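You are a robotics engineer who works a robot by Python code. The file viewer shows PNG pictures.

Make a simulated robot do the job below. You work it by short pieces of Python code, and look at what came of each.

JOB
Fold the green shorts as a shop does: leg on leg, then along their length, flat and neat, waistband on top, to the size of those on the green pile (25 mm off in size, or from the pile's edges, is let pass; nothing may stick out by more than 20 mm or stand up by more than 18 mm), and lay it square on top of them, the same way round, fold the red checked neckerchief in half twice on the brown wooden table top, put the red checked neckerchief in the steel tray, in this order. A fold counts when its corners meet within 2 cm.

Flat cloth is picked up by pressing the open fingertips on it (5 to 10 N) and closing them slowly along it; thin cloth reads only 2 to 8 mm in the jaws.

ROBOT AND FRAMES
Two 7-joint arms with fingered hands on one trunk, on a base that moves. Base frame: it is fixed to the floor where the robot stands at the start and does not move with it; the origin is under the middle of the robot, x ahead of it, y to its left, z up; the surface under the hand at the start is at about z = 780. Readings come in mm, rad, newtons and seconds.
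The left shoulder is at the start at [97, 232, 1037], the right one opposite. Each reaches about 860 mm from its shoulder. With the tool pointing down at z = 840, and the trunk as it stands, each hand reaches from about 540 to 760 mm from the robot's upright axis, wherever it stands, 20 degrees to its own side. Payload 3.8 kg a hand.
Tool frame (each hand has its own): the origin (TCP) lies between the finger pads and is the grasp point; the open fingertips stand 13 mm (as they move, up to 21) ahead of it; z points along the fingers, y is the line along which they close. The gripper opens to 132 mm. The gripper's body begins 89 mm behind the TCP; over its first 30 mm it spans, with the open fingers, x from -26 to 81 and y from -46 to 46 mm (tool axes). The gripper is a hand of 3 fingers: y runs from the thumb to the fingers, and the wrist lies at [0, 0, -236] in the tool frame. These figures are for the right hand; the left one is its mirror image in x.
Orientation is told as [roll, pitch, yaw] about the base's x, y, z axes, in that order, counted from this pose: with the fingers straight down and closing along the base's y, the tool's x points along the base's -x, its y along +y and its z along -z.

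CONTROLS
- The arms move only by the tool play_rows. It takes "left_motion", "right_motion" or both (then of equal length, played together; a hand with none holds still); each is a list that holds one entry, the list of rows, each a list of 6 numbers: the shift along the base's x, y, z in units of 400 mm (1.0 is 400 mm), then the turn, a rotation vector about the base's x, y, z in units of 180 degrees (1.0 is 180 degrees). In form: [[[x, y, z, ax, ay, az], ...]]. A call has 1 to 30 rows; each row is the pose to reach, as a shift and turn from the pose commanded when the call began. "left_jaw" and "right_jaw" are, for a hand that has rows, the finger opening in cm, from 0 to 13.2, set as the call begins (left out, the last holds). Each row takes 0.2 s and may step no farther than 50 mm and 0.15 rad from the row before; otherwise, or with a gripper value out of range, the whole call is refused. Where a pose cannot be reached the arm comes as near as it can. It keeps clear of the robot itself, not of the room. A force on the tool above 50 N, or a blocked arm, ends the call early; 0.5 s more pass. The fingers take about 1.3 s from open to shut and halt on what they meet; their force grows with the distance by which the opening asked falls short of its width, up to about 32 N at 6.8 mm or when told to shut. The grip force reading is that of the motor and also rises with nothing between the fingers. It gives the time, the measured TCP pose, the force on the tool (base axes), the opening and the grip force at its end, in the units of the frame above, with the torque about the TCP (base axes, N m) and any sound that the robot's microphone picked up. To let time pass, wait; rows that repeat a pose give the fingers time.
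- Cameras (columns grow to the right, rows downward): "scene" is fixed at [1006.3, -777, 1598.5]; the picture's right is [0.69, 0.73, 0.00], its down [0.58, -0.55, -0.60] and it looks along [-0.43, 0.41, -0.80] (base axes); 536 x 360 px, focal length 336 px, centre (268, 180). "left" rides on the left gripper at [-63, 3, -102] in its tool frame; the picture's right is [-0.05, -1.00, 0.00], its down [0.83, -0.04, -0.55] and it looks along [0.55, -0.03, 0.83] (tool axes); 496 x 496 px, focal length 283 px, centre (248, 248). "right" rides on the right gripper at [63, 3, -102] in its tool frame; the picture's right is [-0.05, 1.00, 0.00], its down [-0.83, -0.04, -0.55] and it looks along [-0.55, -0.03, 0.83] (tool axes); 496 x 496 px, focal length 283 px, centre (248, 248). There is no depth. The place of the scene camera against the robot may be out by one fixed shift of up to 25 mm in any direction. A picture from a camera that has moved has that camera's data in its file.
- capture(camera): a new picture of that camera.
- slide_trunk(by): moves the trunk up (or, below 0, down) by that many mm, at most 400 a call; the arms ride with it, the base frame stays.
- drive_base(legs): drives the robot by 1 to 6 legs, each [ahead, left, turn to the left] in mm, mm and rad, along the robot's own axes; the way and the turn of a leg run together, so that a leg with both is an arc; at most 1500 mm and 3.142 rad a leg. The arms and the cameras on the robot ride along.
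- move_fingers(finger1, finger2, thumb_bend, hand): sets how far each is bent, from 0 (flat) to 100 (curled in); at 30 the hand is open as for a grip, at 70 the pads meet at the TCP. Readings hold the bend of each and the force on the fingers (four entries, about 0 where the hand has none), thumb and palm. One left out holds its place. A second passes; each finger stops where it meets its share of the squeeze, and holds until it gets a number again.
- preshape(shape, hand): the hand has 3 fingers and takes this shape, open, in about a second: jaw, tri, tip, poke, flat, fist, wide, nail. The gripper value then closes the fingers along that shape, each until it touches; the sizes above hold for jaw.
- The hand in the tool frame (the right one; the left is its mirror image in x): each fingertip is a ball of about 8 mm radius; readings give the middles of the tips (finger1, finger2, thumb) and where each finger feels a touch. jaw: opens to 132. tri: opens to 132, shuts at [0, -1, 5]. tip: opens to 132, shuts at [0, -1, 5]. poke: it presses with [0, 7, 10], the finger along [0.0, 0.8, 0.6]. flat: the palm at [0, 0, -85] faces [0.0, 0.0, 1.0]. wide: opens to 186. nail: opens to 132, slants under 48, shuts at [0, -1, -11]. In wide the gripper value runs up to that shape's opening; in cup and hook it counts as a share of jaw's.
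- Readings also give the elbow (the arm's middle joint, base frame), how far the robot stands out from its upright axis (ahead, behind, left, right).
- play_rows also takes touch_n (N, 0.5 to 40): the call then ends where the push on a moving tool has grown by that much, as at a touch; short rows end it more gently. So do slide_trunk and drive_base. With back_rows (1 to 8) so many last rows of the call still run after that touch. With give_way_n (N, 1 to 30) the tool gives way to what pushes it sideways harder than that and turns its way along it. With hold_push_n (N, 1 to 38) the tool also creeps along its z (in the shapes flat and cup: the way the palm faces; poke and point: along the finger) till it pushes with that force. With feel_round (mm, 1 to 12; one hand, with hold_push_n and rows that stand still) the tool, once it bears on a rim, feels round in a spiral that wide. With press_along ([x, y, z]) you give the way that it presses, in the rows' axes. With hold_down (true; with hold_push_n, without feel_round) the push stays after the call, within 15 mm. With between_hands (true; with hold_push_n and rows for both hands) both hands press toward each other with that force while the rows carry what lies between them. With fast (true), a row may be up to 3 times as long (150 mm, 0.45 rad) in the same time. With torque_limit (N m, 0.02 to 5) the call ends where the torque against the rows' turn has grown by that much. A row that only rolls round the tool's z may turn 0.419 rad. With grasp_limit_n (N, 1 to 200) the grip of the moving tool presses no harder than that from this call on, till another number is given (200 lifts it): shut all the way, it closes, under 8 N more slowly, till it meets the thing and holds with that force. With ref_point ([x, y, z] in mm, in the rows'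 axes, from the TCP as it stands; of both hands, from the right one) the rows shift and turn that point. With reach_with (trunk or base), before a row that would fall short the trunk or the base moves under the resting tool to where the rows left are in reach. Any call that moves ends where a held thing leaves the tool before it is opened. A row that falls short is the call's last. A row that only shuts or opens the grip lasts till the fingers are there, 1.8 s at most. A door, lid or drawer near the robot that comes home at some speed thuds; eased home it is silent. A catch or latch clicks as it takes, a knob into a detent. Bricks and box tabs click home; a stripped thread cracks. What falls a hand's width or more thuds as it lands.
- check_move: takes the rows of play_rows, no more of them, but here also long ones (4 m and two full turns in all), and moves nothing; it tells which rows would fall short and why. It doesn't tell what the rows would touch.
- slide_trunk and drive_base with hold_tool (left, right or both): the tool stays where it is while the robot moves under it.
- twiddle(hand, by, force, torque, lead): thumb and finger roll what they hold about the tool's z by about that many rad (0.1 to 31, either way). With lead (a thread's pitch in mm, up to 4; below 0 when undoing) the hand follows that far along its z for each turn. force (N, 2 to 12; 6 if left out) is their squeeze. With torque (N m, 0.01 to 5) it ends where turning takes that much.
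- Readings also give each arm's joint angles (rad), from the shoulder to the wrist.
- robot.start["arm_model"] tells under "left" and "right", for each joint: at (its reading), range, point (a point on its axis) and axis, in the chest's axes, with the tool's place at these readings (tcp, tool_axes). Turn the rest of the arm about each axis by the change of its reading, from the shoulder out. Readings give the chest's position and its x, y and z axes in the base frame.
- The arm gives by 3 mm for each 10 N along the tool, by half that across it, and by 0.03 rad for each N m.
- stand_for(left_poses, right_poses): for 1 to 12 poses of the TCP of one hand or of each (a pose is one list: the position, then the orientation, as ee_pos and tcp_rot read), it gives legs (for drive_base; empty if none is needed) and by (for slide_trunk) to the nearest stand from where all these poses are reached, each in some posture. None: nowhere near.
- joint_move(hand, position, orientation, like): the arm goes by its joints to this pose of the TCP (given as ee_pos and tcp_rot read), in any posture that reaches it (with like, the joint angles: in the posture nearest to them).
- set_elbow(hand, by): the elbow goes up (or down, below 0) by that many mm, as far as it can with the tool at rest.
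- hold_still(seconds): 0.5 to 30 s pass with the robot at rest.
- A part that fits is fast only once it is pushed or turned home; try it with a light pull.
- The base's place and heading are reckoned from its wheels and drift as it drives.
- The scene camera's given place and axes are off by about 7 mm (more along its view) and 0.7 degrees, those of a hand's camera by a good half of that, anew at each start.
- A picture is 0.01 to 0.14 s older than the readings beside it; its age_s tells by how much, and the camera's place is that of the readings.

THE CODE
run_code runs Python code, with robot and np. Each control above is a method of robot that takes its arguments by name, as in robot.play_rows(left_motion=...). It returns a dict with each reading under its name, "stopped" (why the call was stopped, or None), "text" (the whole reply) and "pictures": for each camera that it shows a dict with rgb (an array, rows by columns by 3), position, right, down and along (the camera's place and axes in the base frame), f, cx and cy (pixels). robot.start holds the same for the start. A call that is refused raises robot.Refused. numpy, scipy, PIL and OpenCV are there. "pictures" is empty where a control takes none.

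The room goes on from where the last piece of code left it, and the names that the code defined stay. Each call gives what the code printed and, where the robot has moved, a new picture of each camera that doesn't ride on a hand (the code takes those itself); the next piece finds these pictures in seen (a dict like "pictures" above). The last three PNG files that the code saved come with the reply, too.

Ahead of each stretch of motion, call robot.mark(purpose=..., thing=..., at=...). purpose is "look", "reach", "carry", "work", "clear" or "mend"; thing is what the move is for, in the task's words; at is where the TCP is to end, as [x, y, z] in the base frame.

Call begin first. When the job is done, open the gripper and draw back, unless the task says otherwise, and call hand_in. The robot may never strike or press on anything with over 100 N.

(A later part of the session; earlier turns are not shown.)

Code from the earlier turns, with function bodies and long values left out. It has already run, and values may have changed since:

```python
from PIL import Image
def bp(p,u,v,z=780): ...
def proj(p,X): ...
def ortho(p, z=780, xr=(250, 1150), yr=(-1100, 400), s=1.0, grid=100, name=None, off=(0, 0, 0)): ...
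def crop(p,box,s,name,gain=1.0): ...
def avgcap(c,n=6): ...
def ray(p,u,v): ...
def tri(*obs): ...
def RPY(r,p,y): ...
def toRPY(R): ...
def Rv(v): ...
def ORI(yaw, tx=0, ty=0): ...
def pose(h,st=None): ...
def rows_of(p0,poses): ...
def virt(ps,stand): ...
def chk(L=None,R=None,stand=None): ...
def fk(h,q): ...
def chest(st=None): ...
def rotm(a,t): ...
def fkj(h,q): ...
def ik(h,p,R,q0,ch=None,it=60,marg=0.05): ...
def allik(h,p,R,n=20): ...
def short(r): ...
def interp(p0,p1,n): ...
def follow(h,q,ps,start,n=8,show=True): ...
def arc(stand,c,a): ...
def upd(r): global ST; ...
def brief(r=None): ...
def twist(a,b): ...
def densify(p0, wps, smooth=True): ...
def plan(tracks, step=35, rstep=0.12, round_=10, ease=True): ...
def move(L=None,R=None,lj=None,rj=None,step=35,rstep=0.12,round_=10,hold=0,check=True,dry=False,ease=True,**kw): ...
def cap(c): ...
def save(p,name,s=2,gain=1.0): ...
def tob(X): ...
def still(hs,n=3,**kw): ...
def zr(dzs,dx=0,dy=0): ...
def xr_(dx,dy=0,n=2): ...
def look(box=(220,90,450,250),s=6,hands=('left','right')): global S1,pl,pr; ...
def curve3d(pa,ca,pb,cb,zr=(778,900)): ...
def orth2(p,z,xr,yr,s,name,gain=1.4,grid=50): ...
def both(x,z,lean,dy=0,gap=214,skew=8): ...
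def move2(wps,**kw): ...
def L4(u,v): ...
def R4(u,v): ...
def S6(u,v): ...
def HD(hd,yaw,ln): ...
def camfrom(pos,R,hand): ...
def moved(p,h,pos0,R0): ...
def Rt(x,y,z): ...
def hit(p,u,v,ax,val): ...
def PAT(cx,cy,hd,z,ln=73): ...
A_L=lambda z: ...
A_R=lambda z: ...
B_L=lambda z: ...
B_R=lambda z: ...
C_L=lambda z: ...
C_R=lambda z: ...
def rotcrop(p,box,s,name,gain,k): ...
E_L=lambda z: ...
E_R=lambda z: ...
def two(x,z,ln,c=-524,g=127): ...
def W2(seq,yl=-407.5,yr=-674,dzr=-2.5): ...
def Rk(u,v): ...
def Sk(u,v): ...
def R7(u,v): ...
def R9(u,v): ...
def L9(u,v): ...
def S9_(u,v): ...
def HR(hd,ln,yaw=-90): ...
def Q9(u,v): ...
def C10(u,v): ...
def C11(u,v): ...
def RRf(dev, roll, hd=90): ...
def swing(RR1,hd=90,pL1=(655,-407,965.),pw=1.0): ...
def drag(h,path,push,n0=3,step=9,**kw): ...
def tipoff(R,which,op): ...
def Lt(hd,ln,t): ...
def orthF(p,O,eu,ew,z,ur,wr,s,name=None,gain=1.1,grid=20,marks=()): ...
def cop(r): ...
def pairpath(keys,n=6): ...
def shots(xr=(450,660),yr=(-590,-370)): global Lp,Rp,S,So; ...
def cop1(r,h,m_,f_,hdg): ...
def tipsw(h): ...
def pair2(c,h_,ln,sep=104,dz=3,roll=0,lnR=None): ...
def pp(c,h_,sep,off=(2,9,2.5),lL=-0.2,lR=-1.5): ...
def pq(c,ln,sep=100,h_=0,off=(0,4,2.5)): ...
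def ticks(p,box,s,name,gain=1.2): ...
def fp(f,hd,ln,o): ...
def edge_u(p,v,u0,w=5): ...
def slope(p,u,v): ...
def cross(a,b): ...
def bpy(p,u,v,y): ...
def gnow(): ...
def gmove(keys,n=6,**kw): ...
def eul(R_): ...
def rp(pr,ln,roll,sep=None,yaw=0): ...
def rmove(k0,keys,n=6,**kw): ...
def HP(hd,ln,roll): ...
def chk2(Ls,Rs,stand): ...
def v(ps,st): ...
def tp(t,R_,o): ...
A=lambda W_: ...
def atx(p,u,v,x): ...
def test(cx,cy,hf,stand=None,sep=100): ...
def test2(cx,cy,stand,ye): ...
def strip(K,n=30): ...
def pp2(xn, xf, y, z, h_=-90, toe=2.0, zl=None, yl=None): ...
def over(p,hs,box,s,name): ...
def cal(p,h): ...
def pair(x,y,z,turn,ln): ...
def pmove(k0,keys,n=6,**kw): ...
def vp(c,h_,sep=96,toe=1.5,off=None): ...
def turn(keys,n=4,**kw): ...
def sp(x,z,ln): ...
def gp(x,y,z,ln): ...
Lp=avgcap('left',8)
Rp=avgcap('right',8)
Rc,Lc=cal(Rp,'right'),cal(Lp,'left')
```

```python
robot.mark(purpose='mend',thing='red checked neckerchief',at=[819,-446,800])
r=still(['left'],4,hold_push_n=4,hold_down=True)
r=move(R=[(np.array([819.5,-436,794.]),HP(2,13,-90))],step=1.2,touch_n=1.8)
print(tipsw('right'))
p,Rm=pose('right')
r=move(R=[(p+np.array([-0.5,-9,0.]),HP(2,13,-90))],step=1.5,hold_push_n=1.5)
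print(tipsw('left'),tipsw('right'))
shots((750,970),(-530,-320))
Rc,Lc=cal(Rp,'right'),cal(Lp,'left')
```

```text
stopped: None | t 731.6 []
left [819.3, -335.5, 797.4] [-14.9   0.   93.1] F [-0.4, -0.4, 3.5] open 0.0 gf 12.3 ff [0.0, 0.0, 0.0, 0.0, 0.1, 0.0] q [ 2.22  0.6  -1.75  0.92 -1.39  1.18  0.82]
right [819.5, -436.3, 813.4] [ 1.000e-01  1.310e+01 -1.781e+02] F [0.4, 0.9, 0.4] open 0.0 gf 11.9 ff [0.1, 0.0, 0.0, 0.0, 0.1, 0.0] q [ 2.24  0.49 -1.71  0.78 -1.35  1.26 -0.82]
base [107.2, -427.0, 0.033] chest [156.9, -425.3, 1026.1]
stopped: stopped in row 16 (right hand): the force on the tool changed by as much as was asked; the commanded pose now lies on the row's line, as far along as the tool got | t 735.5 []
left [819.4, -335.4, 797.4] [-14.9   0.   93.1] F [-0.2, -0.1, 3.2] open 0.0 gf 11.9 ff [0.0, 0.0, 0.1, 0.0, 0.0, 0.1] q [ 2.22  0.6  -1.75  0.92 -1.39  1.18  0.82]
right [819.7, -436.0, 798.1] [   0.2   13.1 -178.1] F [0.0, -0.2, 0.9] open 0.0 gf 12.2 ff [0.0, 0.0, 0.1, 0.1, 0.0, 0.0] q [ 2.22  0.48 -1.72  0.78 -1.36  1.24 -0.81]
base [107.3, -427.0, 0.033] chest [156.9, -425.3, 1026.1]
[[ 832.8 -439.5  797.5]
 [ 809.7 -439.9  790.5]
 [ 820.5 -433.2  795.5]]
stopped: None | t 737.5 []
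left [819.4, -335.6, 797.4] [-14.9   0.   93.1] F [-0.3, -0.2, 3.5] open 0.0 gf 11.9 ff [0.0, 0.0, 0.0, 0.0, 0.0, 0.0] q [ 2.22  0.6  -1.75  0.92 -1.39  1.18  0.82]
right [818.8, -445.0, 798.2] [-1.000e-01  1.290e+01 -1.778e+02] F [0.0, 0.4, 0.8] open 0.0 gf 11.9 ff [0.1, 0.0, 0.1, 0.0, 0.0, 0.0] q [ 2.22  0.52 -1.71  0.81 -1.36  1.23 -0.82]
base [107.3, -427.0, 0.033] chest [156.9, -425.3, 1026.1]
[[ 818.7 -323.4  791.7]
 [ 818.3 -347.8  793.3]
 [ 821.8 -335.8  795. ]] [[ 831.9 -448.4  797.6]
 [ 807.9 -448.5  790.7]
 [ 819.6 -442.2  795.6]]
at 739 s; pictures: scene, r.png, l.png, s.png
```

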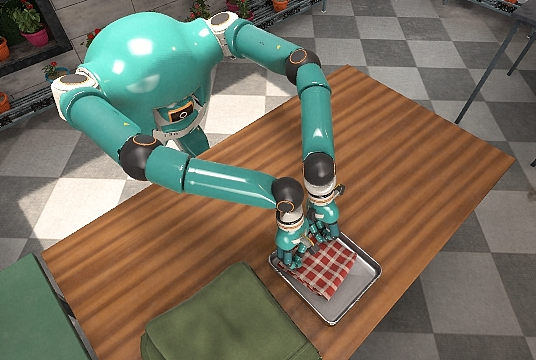

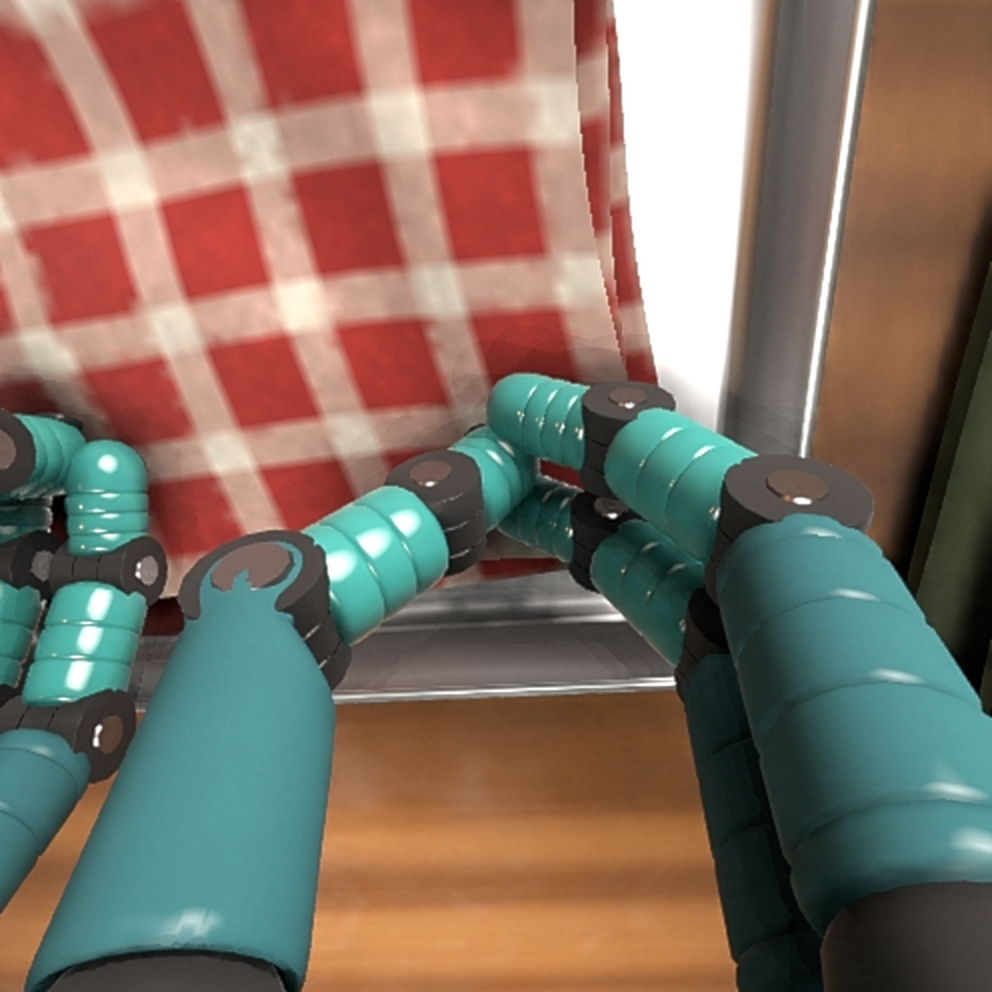

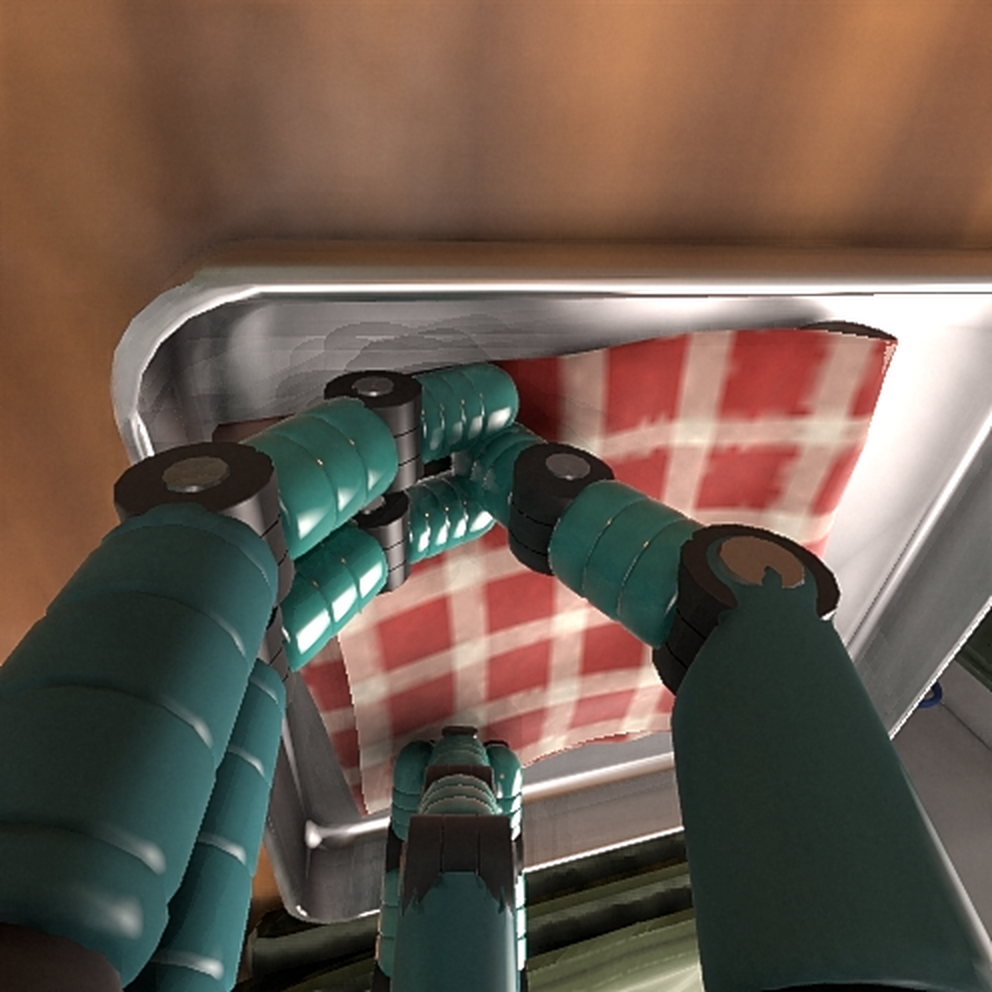

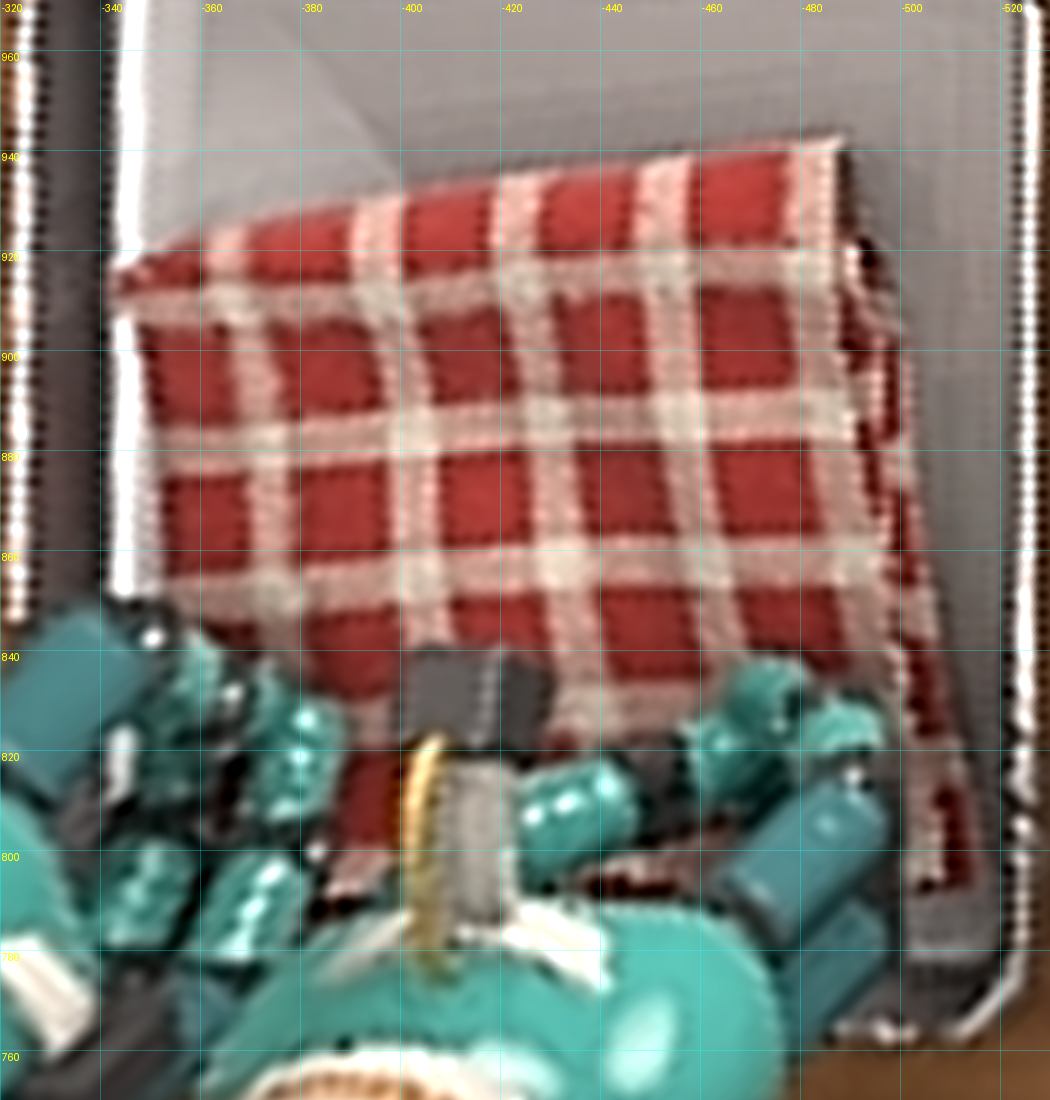

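```python
robot.mark(purpose='mend',thing='red checked neckerchief',at=[812,-336,797])
pl,Rl=pose('left');pr,Rr=pose('right')
r=move(L=[(pl+np.array([-7,-1,0.]),HD(3,90,15))],R=[(pr+np.array([-7,-1,0.]),HP(2,13,-90))],step=1.4,hold_push_n=2.0)
print(tipsw('left'),tipsw('right'))
shots((750,970),(-530,-320))
Rc,Lc=cal(Rp,'right'),cal(Lp,'left')
```

```text
stopped: None | t 740.6 []
left [812.1, -336.9, 797.3] [-14.9   0.   93.1] F [0.7, -0.3, 2.2] open 0.0 gf 12.1 ff [0.0, 0.1, 0.0, 0.0, 0.0, 0.1] q [ 2.23  0.63 -1.75  0.98 -1.4   1.18  0.85]
right [812.9, -445.3, 797.6] [-1.000e-01  1.290e+01 -1.778e+02] F [0.5, 0.1, 2.5] open 0.0 gf 11.9 ff [0.0, 0.0, 0.0, 0.1, 0.0, 0.0] q [ 2.22  0.54 -1.72  0.87 -1.37  1.22 -0.78]
base [107.3, -427.0, 0.033] chest [156.9, -425.3, 1026.1]
[[ 811.4 -324.7  791.6]
 [ 811.  -349.1  793.2]
 [ 814.5 -337.1  794.9]] [[ 826.  -448.7  797. ]
 [ 802.2 -448.5  791.4]
 [ 813.7 -442.5  795. ]]
at 742 s; pictures: scene, r.png, l.png, s.png
```

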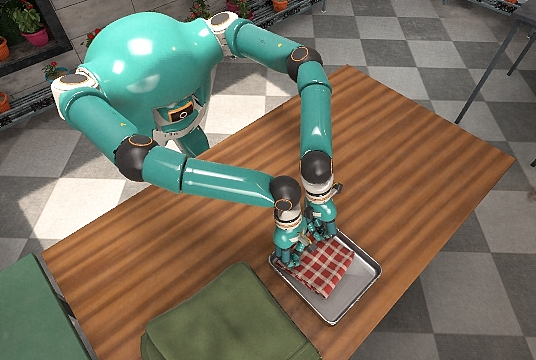

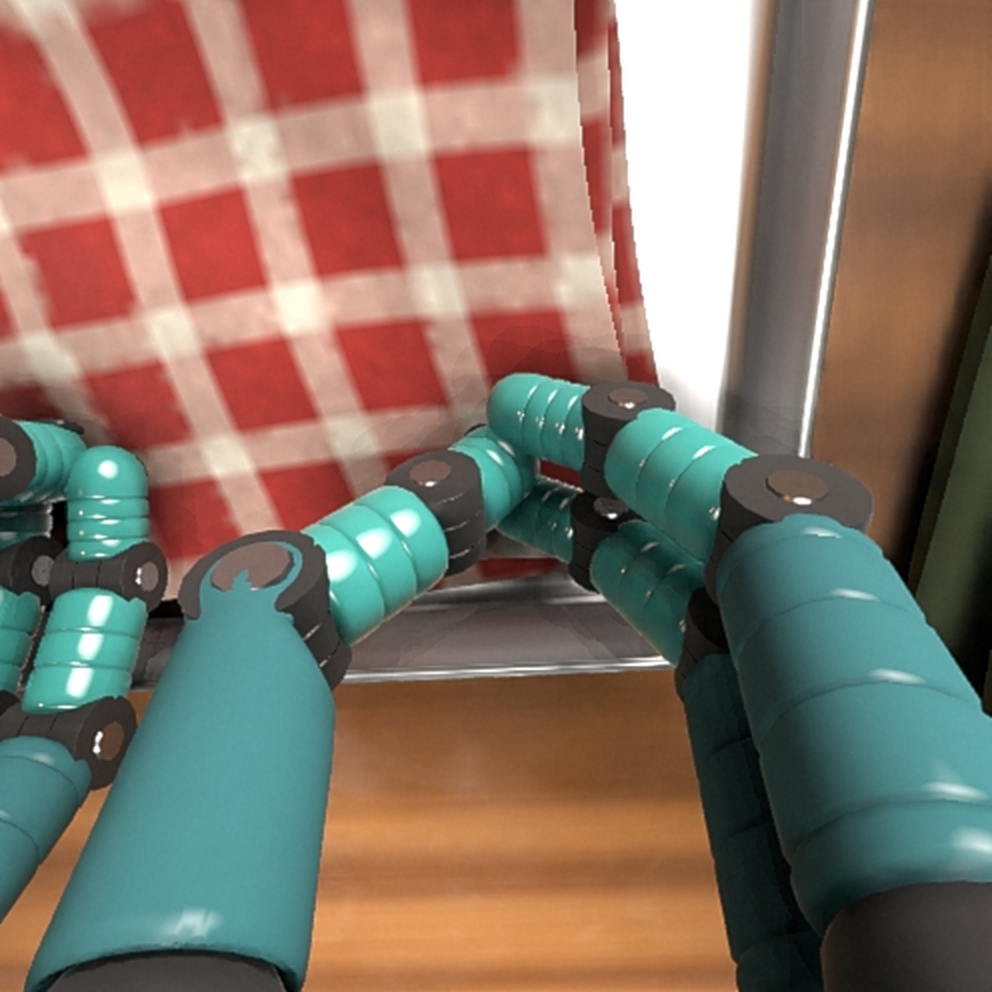

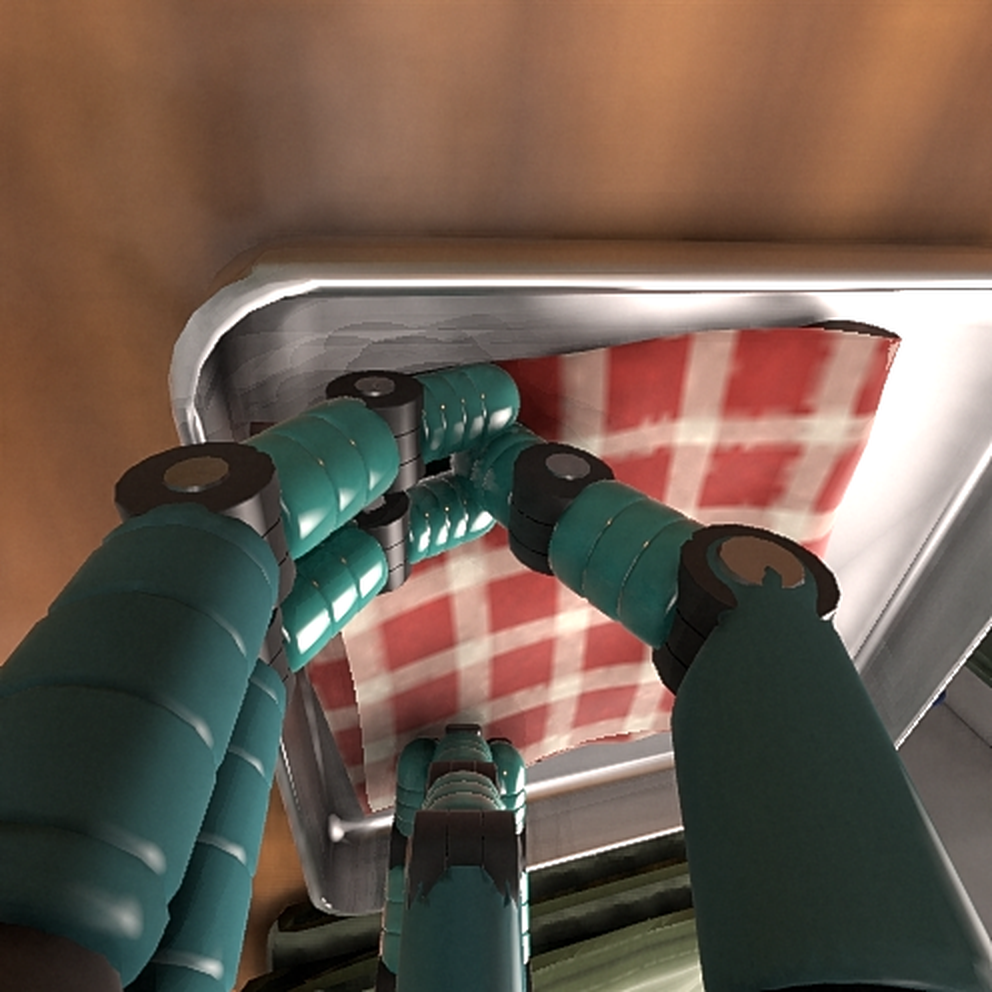

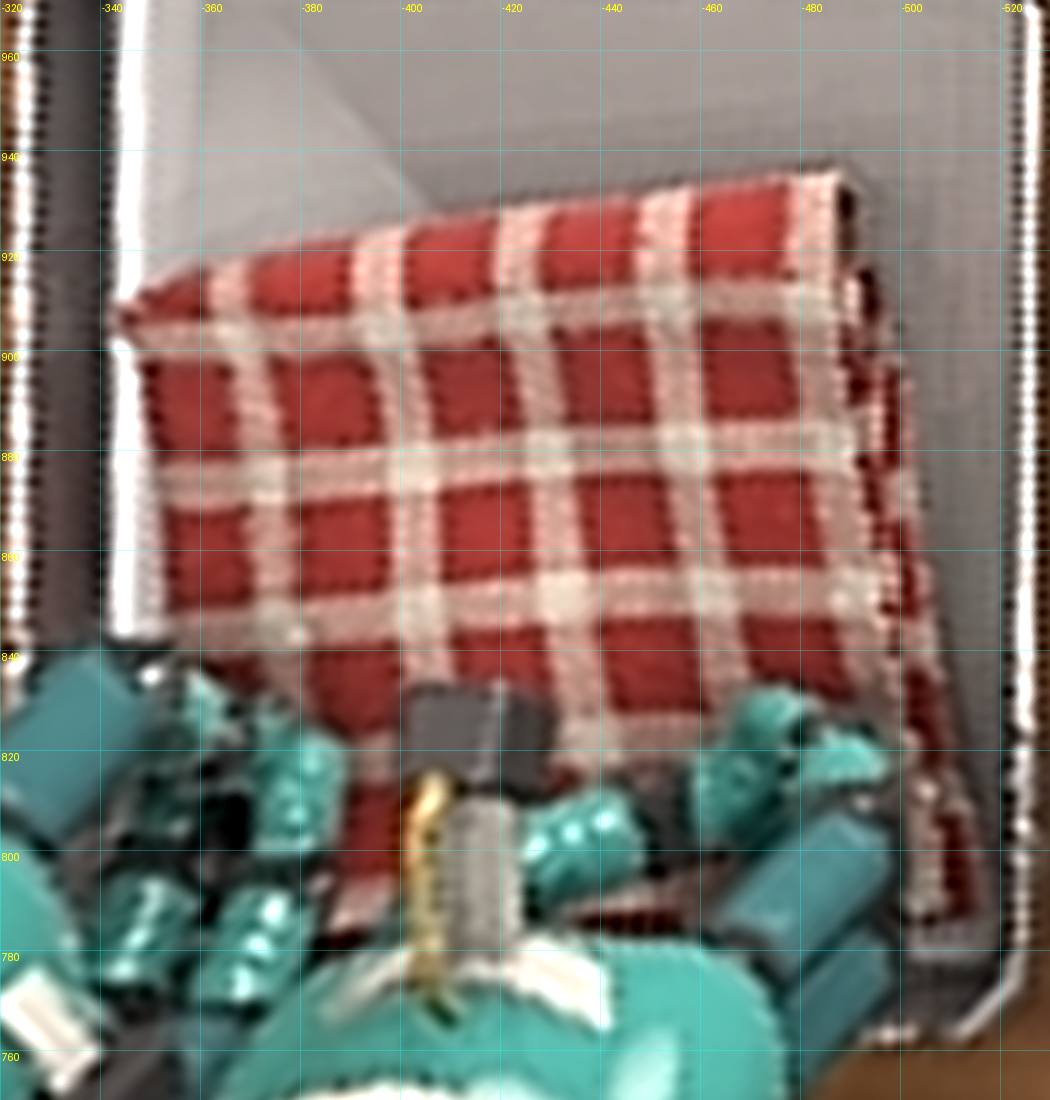

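```python
robot.mark(purpose='clear',thing='red checked neckerchief',at=[790,-315,905])
pl,Rl=pose('left');pr,Rr=pose('right')
r=move(L=[(pl+np.array([0,0,12.]),HD(3,90,15)),(pl+np.array([-2,2,45.]),HD(3,90,15))],R=[(pr+np.array([0,0,12.]),HP(2,13,-90)),(pr+np.array([-2,-2,45.]),HP(2,13,-90))],step=9)
r=move(L=[(np.array([790,-315,900.]),HD(2,90,18))],R=[(np.array([785,-478,915.]),HP(2,15,-90))],lj=8.0,rj=8.0,step=18)
shots((750,970),(-530,-320))
Rc,Lc=cal(Rp,'right'),cal(Lp,'left')
```

```text
stopped: None | t 744.0 []
left [810.4, -334.4, 841.1] [-14.8   0.   93.1] F [-0.1, -0.2, -0.2] open 0.0 gf 12.1 ff [0.0, 0.1, 0.0, 0.0, 0.0, 0.0] q [ 2.29  0.66 -1.73  0.99 -1.37  1.24  0.83]
right [810.8, -448.4, 841.6] [-1.000e-01  1.290e+01 -1.783e+02] F [0.1, 0.0, -0.2] open 0.0 gf 12.2 ff [0.0, 0.0, 0.0, 0.1, 0.0, 0.0] q [ 2.29  0.57 -1.7   0.89 -1.35  1.29 -0.78]
base [107.3, -427.0, 0.033] chest [157.3, -425.3, 1026.1]
stopped: None | t 745.8 []
left [790.1, -315.4, 899.7] [-18.2  -0.1  91.9] F [-0.2, -0.1, 0.0] open 78.3 gf 0.1 ff [0.0, 0.0, 0.0, 0.0, 0.1, 0.1] q [ 2.4   0.81 -1.72  1.22 -1.4   1.27  0.9 ]
right [784.5, -477.3, 915.0] [   0.2   15.  -178.1] F [0.1, -0.2, -0.1] open 78.8 gf 0.1 ff [0.0, 0.0, 0.0, 0.0, 0.0, 0.1] q [ 2.41  0.76 -1.68  1.15 -1.36  1.36 -0.69]
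base [107.3, -427.0, 0.033] chest [157.2, -425.3, 1026.1]
at 746 s; pictures: scene, r.png, l.png, s.png
```

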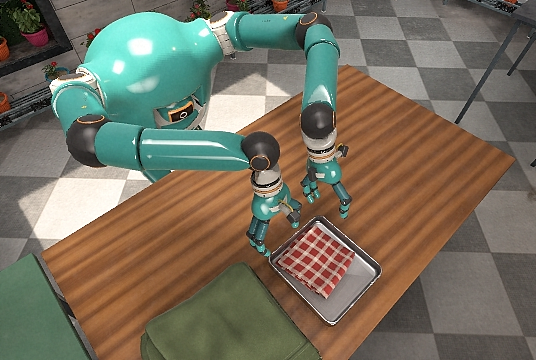

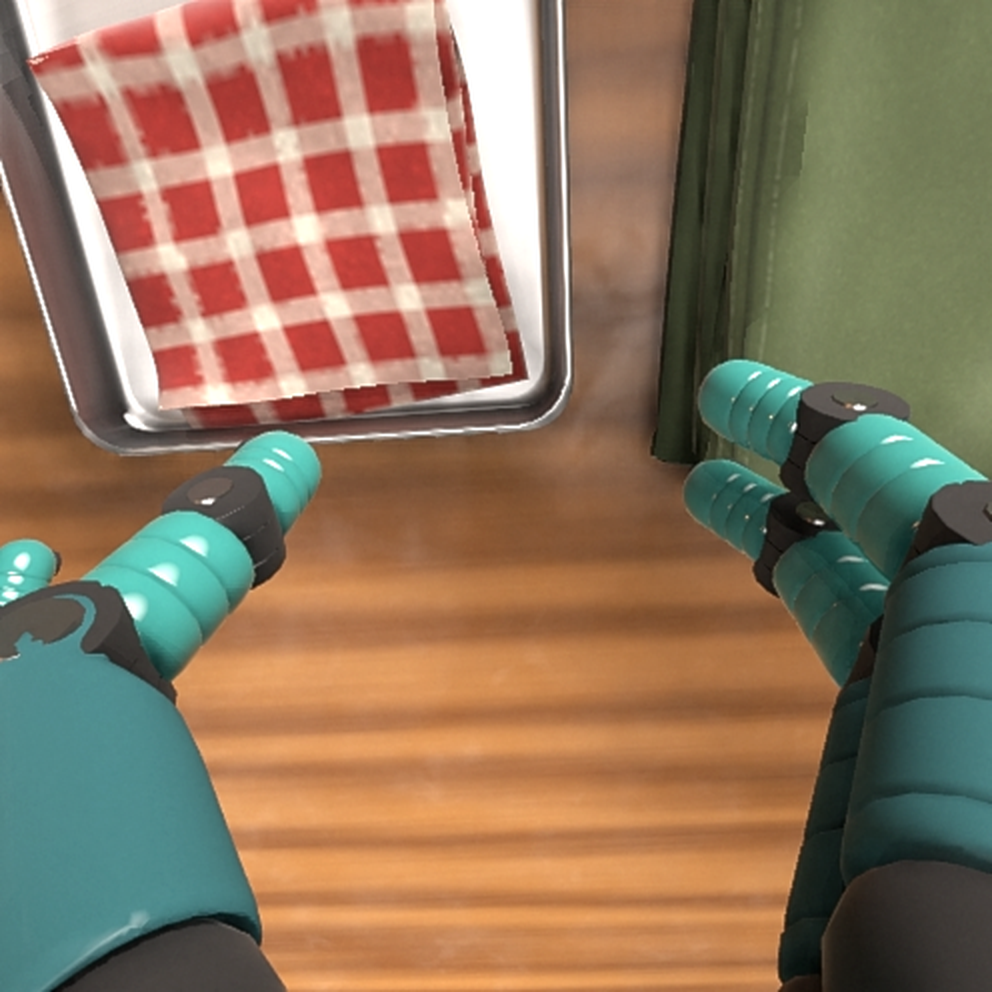

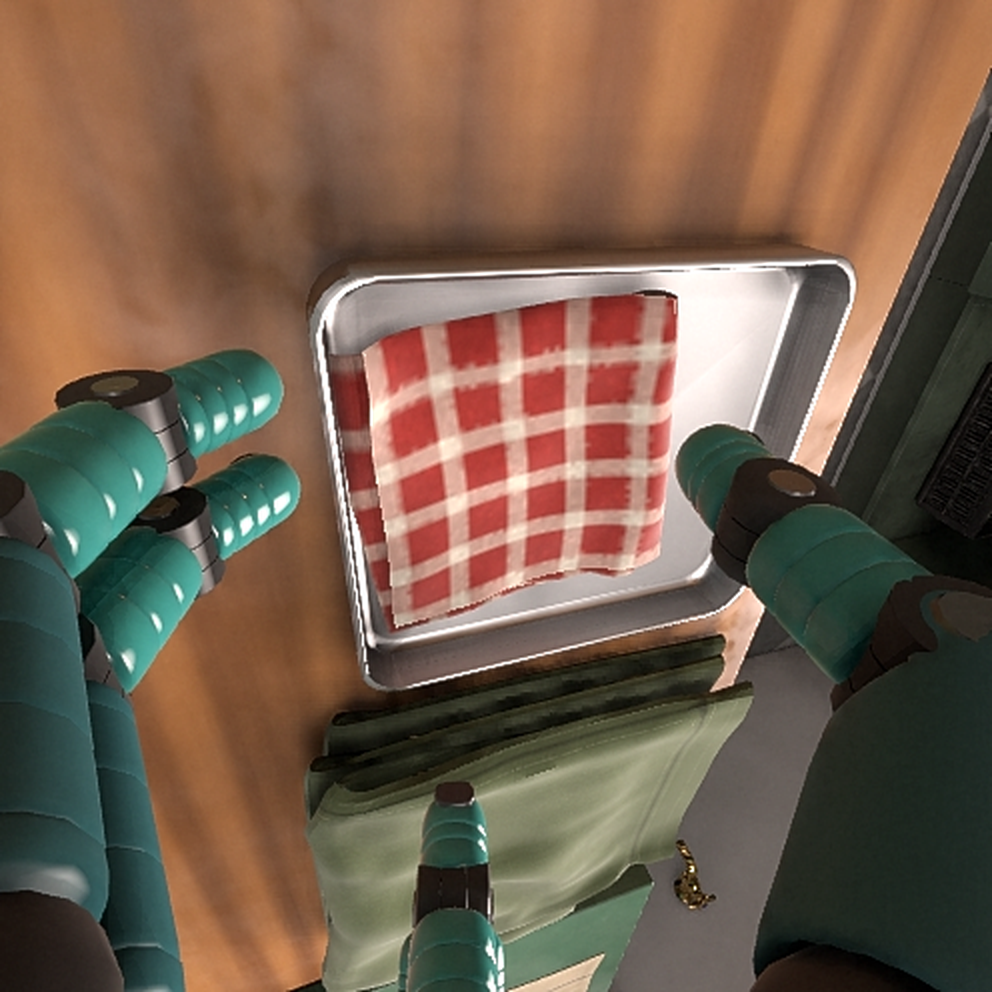

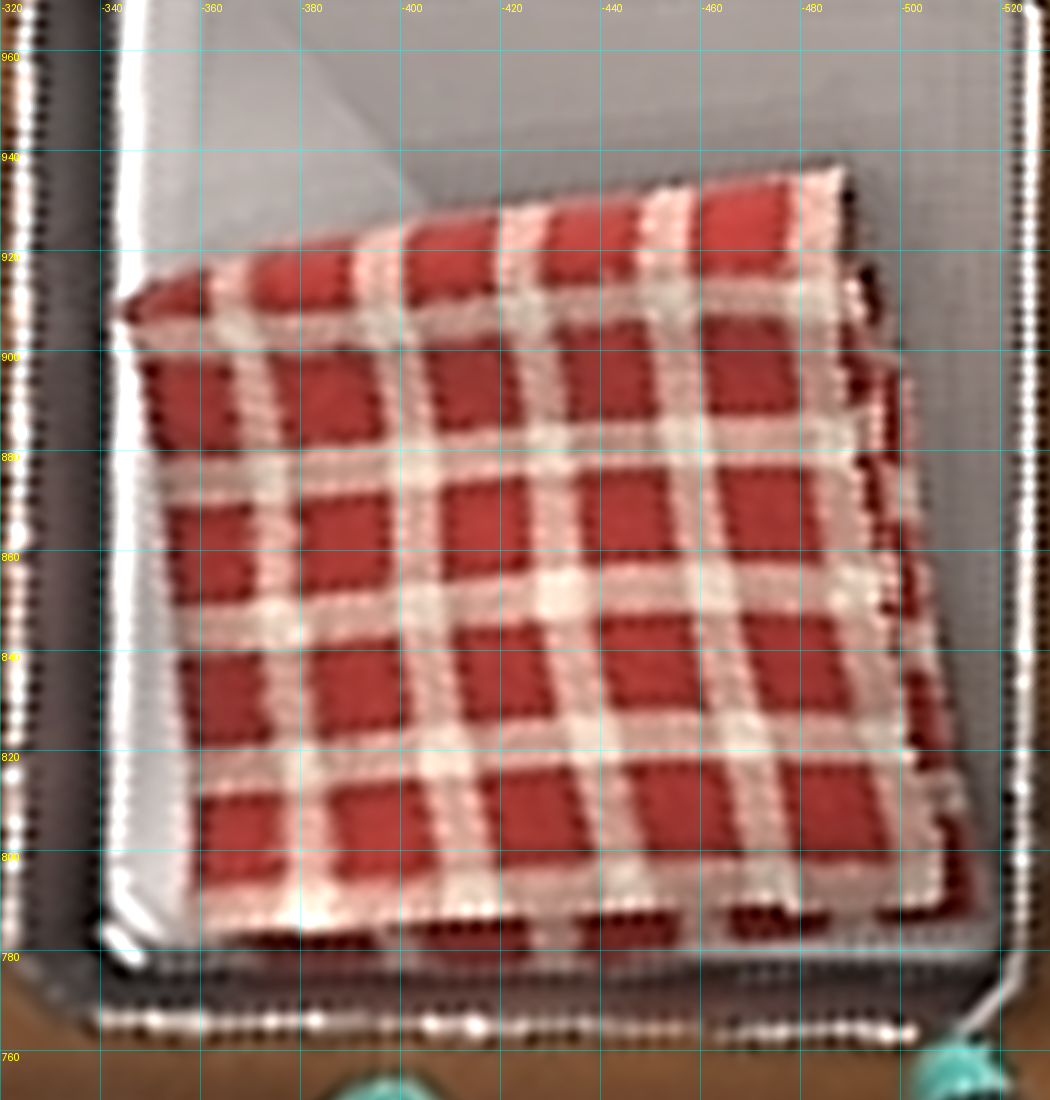

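```python
ticks(Rp,(55,165,145,235),12,'a.png',1.3)
ticks(Lp,(150,150,220,220),14,'b.png',1.3)
a=Image.fromarray(Rp['rgb'][150:210,220:285]).resize((650,600),Image.BICUBIC) if 'Image' in globals() else None
from PIL import Image
ticks(Rp,(225,155,285,205),12,'c1.png',1.2)
ticks(Lp,(175,280,235,330),12,'c2.png',1.2)
i1,i2=Image.open('c1.png'),Image.open('c2.png')
o=Image.new('RGB',(i1.width+i2.width,i1.height));o.paste(i1,(0,0));o.paste(i2,(i1.width,0))
ticks(Rp,(55,165,145,235),12,'a.png',1.3)
ticks(Lp,(150,150,220,220),14,'b.png',1.3)
o.save('c.png')
```

```text
at 746 s; pictures: a.png, b.png, c.png
```

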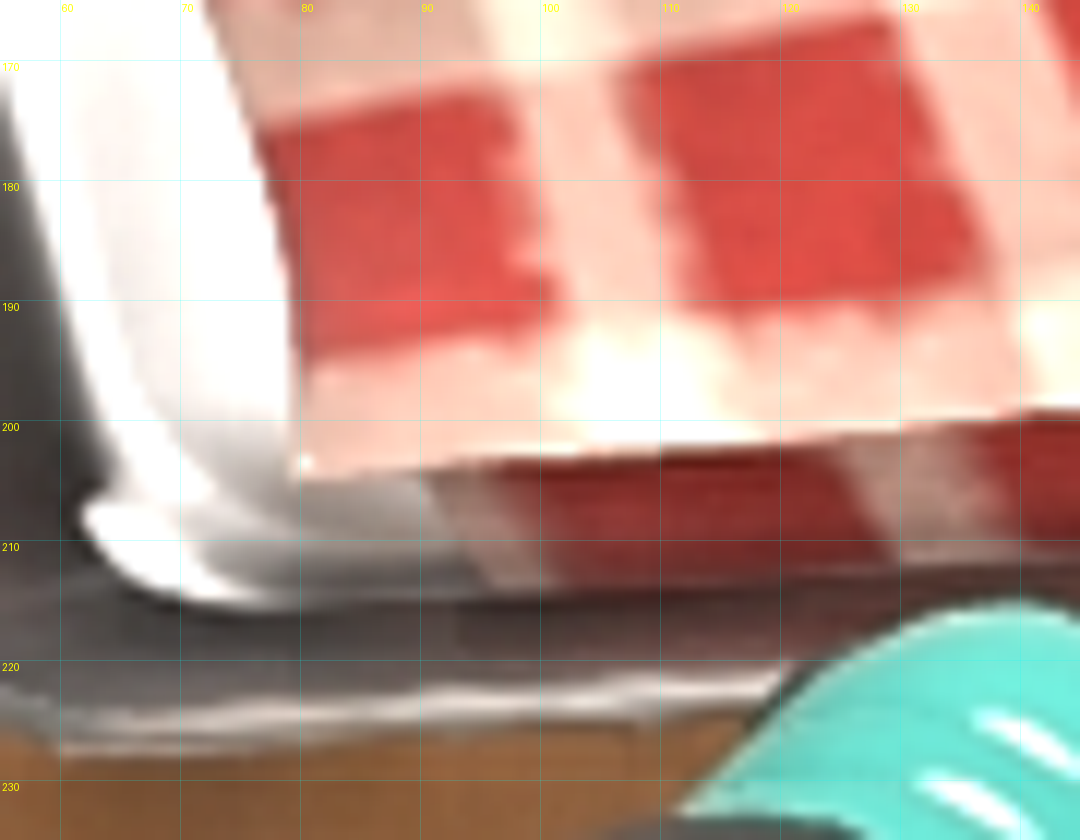

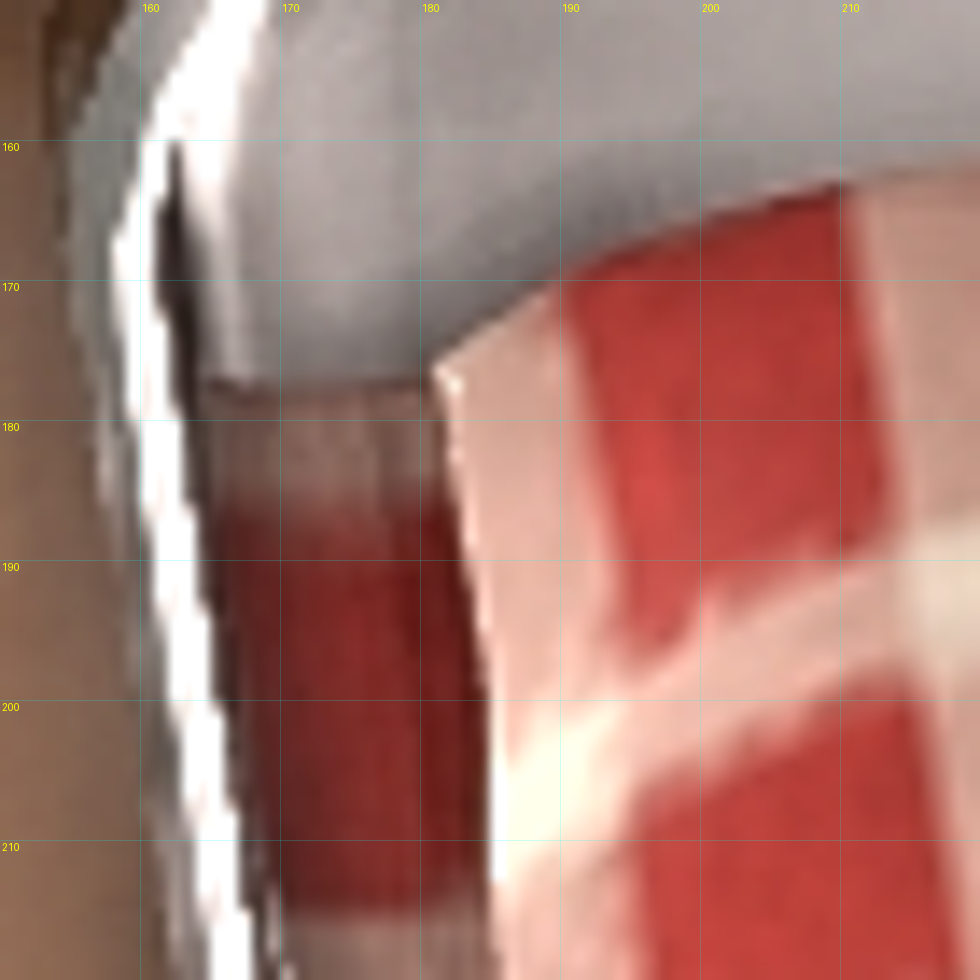

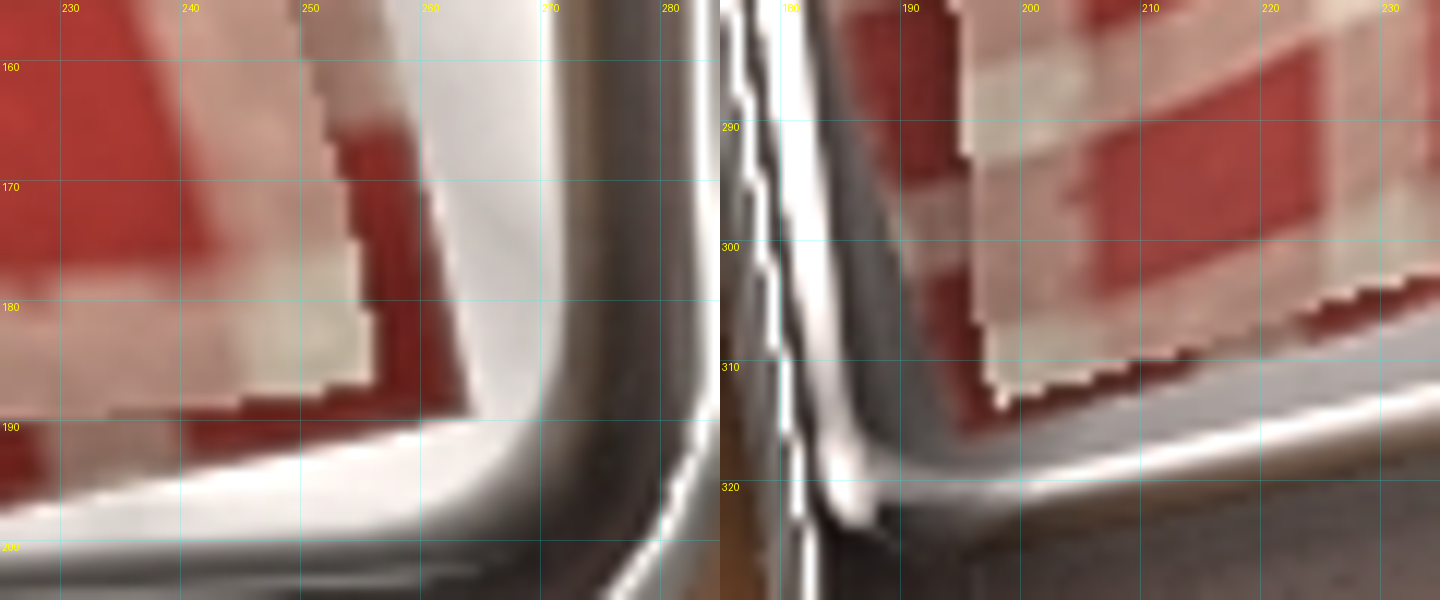

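```python
P={}
for k,(a,b) in {'upperD':((79.3,205.2),(181,176)),'lowerD':((96.5,214.5),(164.5,177)),'top':((256.3,187),(198,314.3)),'lowinner':((264.5,190),(195,317)),'edge x1':((75,171),(215,162.5))}.items():
    P[k]=tri((Rc,*a),(Lc,*b));print(k,P[k])
print('D',P['upperD'][0]-P['lowerD'][0],np.linalg.norm(P['upperD'][0]-P['lowerD'][0]))
print('C',P['top'][0]-P['lowinner'][0],np.linalg.norm(P['top'][0]-P['lowinner'][0]))
crop(Lp,(140,300,400,496),4,'a.png') if False else None
ticks(Lp,(140,300,400,496),4,'a.png',1.2)
S2=robot.capture(camera='scene')['pictures']['scene']
ticks(S2,(120,200,400,360),4,'b.png',1.1)
```

```text
upperD (array([ 778.1, -333.2,  799.1]), [1.9, 1.9])
lowerD (array([ 767.5, -338.3,  786.3]), [1.7, 1.7])
top (array([ 790.2, -479.1,  796.6]), [1.7, 1.7])
lowinner (array([ 787.5, -485.8,  793.4]), [1.4, 1.4])
edge x1 (array([ 805.1, -328.1,  787.1]), [1.4, 1.4])
D [10.6  5.1 12.8] 17.384188218033145
C [2.7 6.7 3.2] 7.900632886041496
at 746 s; pictures: a.png, b.png
```

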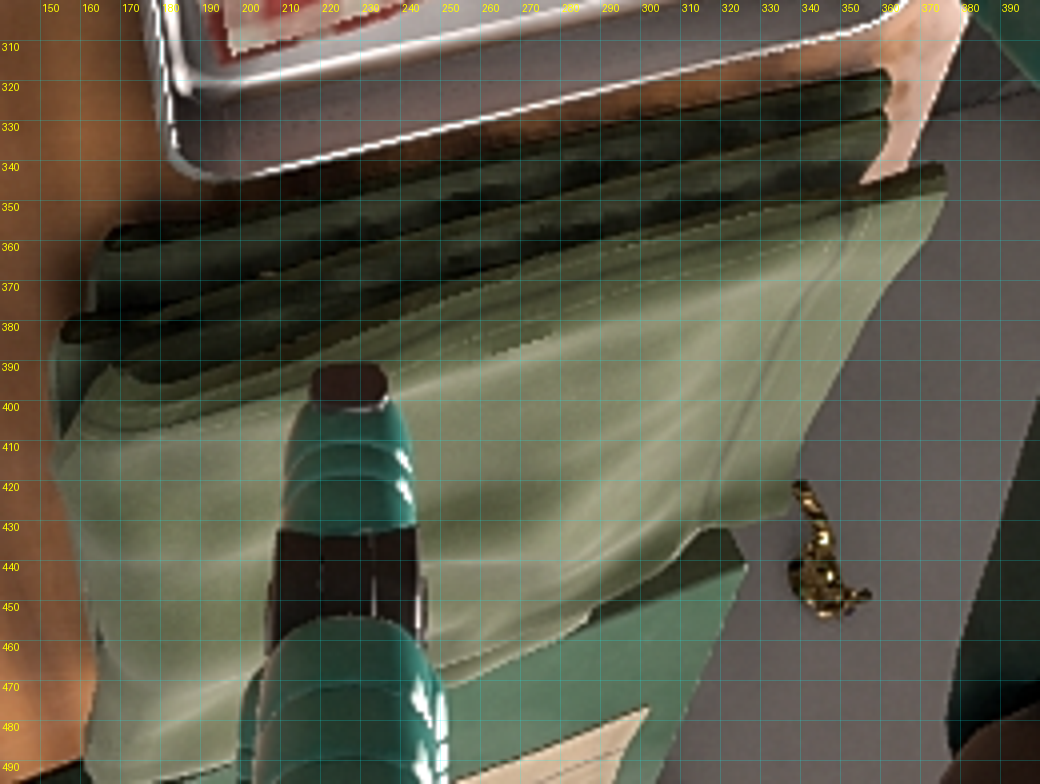

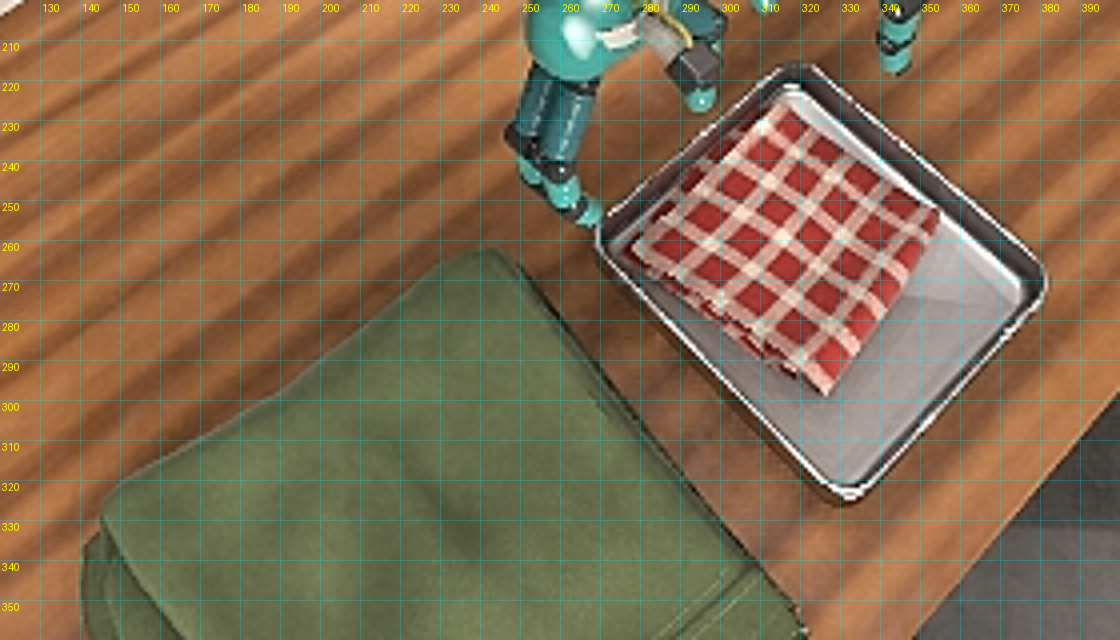

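```python
robot.mark(purpose='clear',thing='red checked neckerchief',at=[670,-480,945])
r=move(L=[(np.array([675,-285,940.]),HD(2,90,18))],R=[(np.array([670,-480,945.]),HP(2,15,-90))],step=25)
shots((750,1000),(-530,-310))
```

```text
stopped: None | t 747.8 []
left [675.2, -285.2, 940.1] [-18.3   0.   91.8] F [-0.5, -0.3, -0.3] open 78.3 gf 0.0 ff [0.1, 0.2, 0.0, 0.0, 0.1, 0.1] q [ 2.55  1.12 -1.73  1.79 -1.41  1.32  1.17]
right [670.3, -480.0, 944.8] [ 1.000e-01  1.530e+01 -1.777e+02] F [0.0, 0.0, 0.0] open 78.8 gf 0.0 ff [0.0, 0.0, 0.0, 0.1, 0.1, 0.0] q [ 2.55  0.98 -1.67  1.7  -1.35  1.37 -0.35]
base [107.3, -427.0, 0.033] chest [157.2, -425.3, 1026.7]
at 748 s; pictures: scene, r.png, l.png, s.png
```

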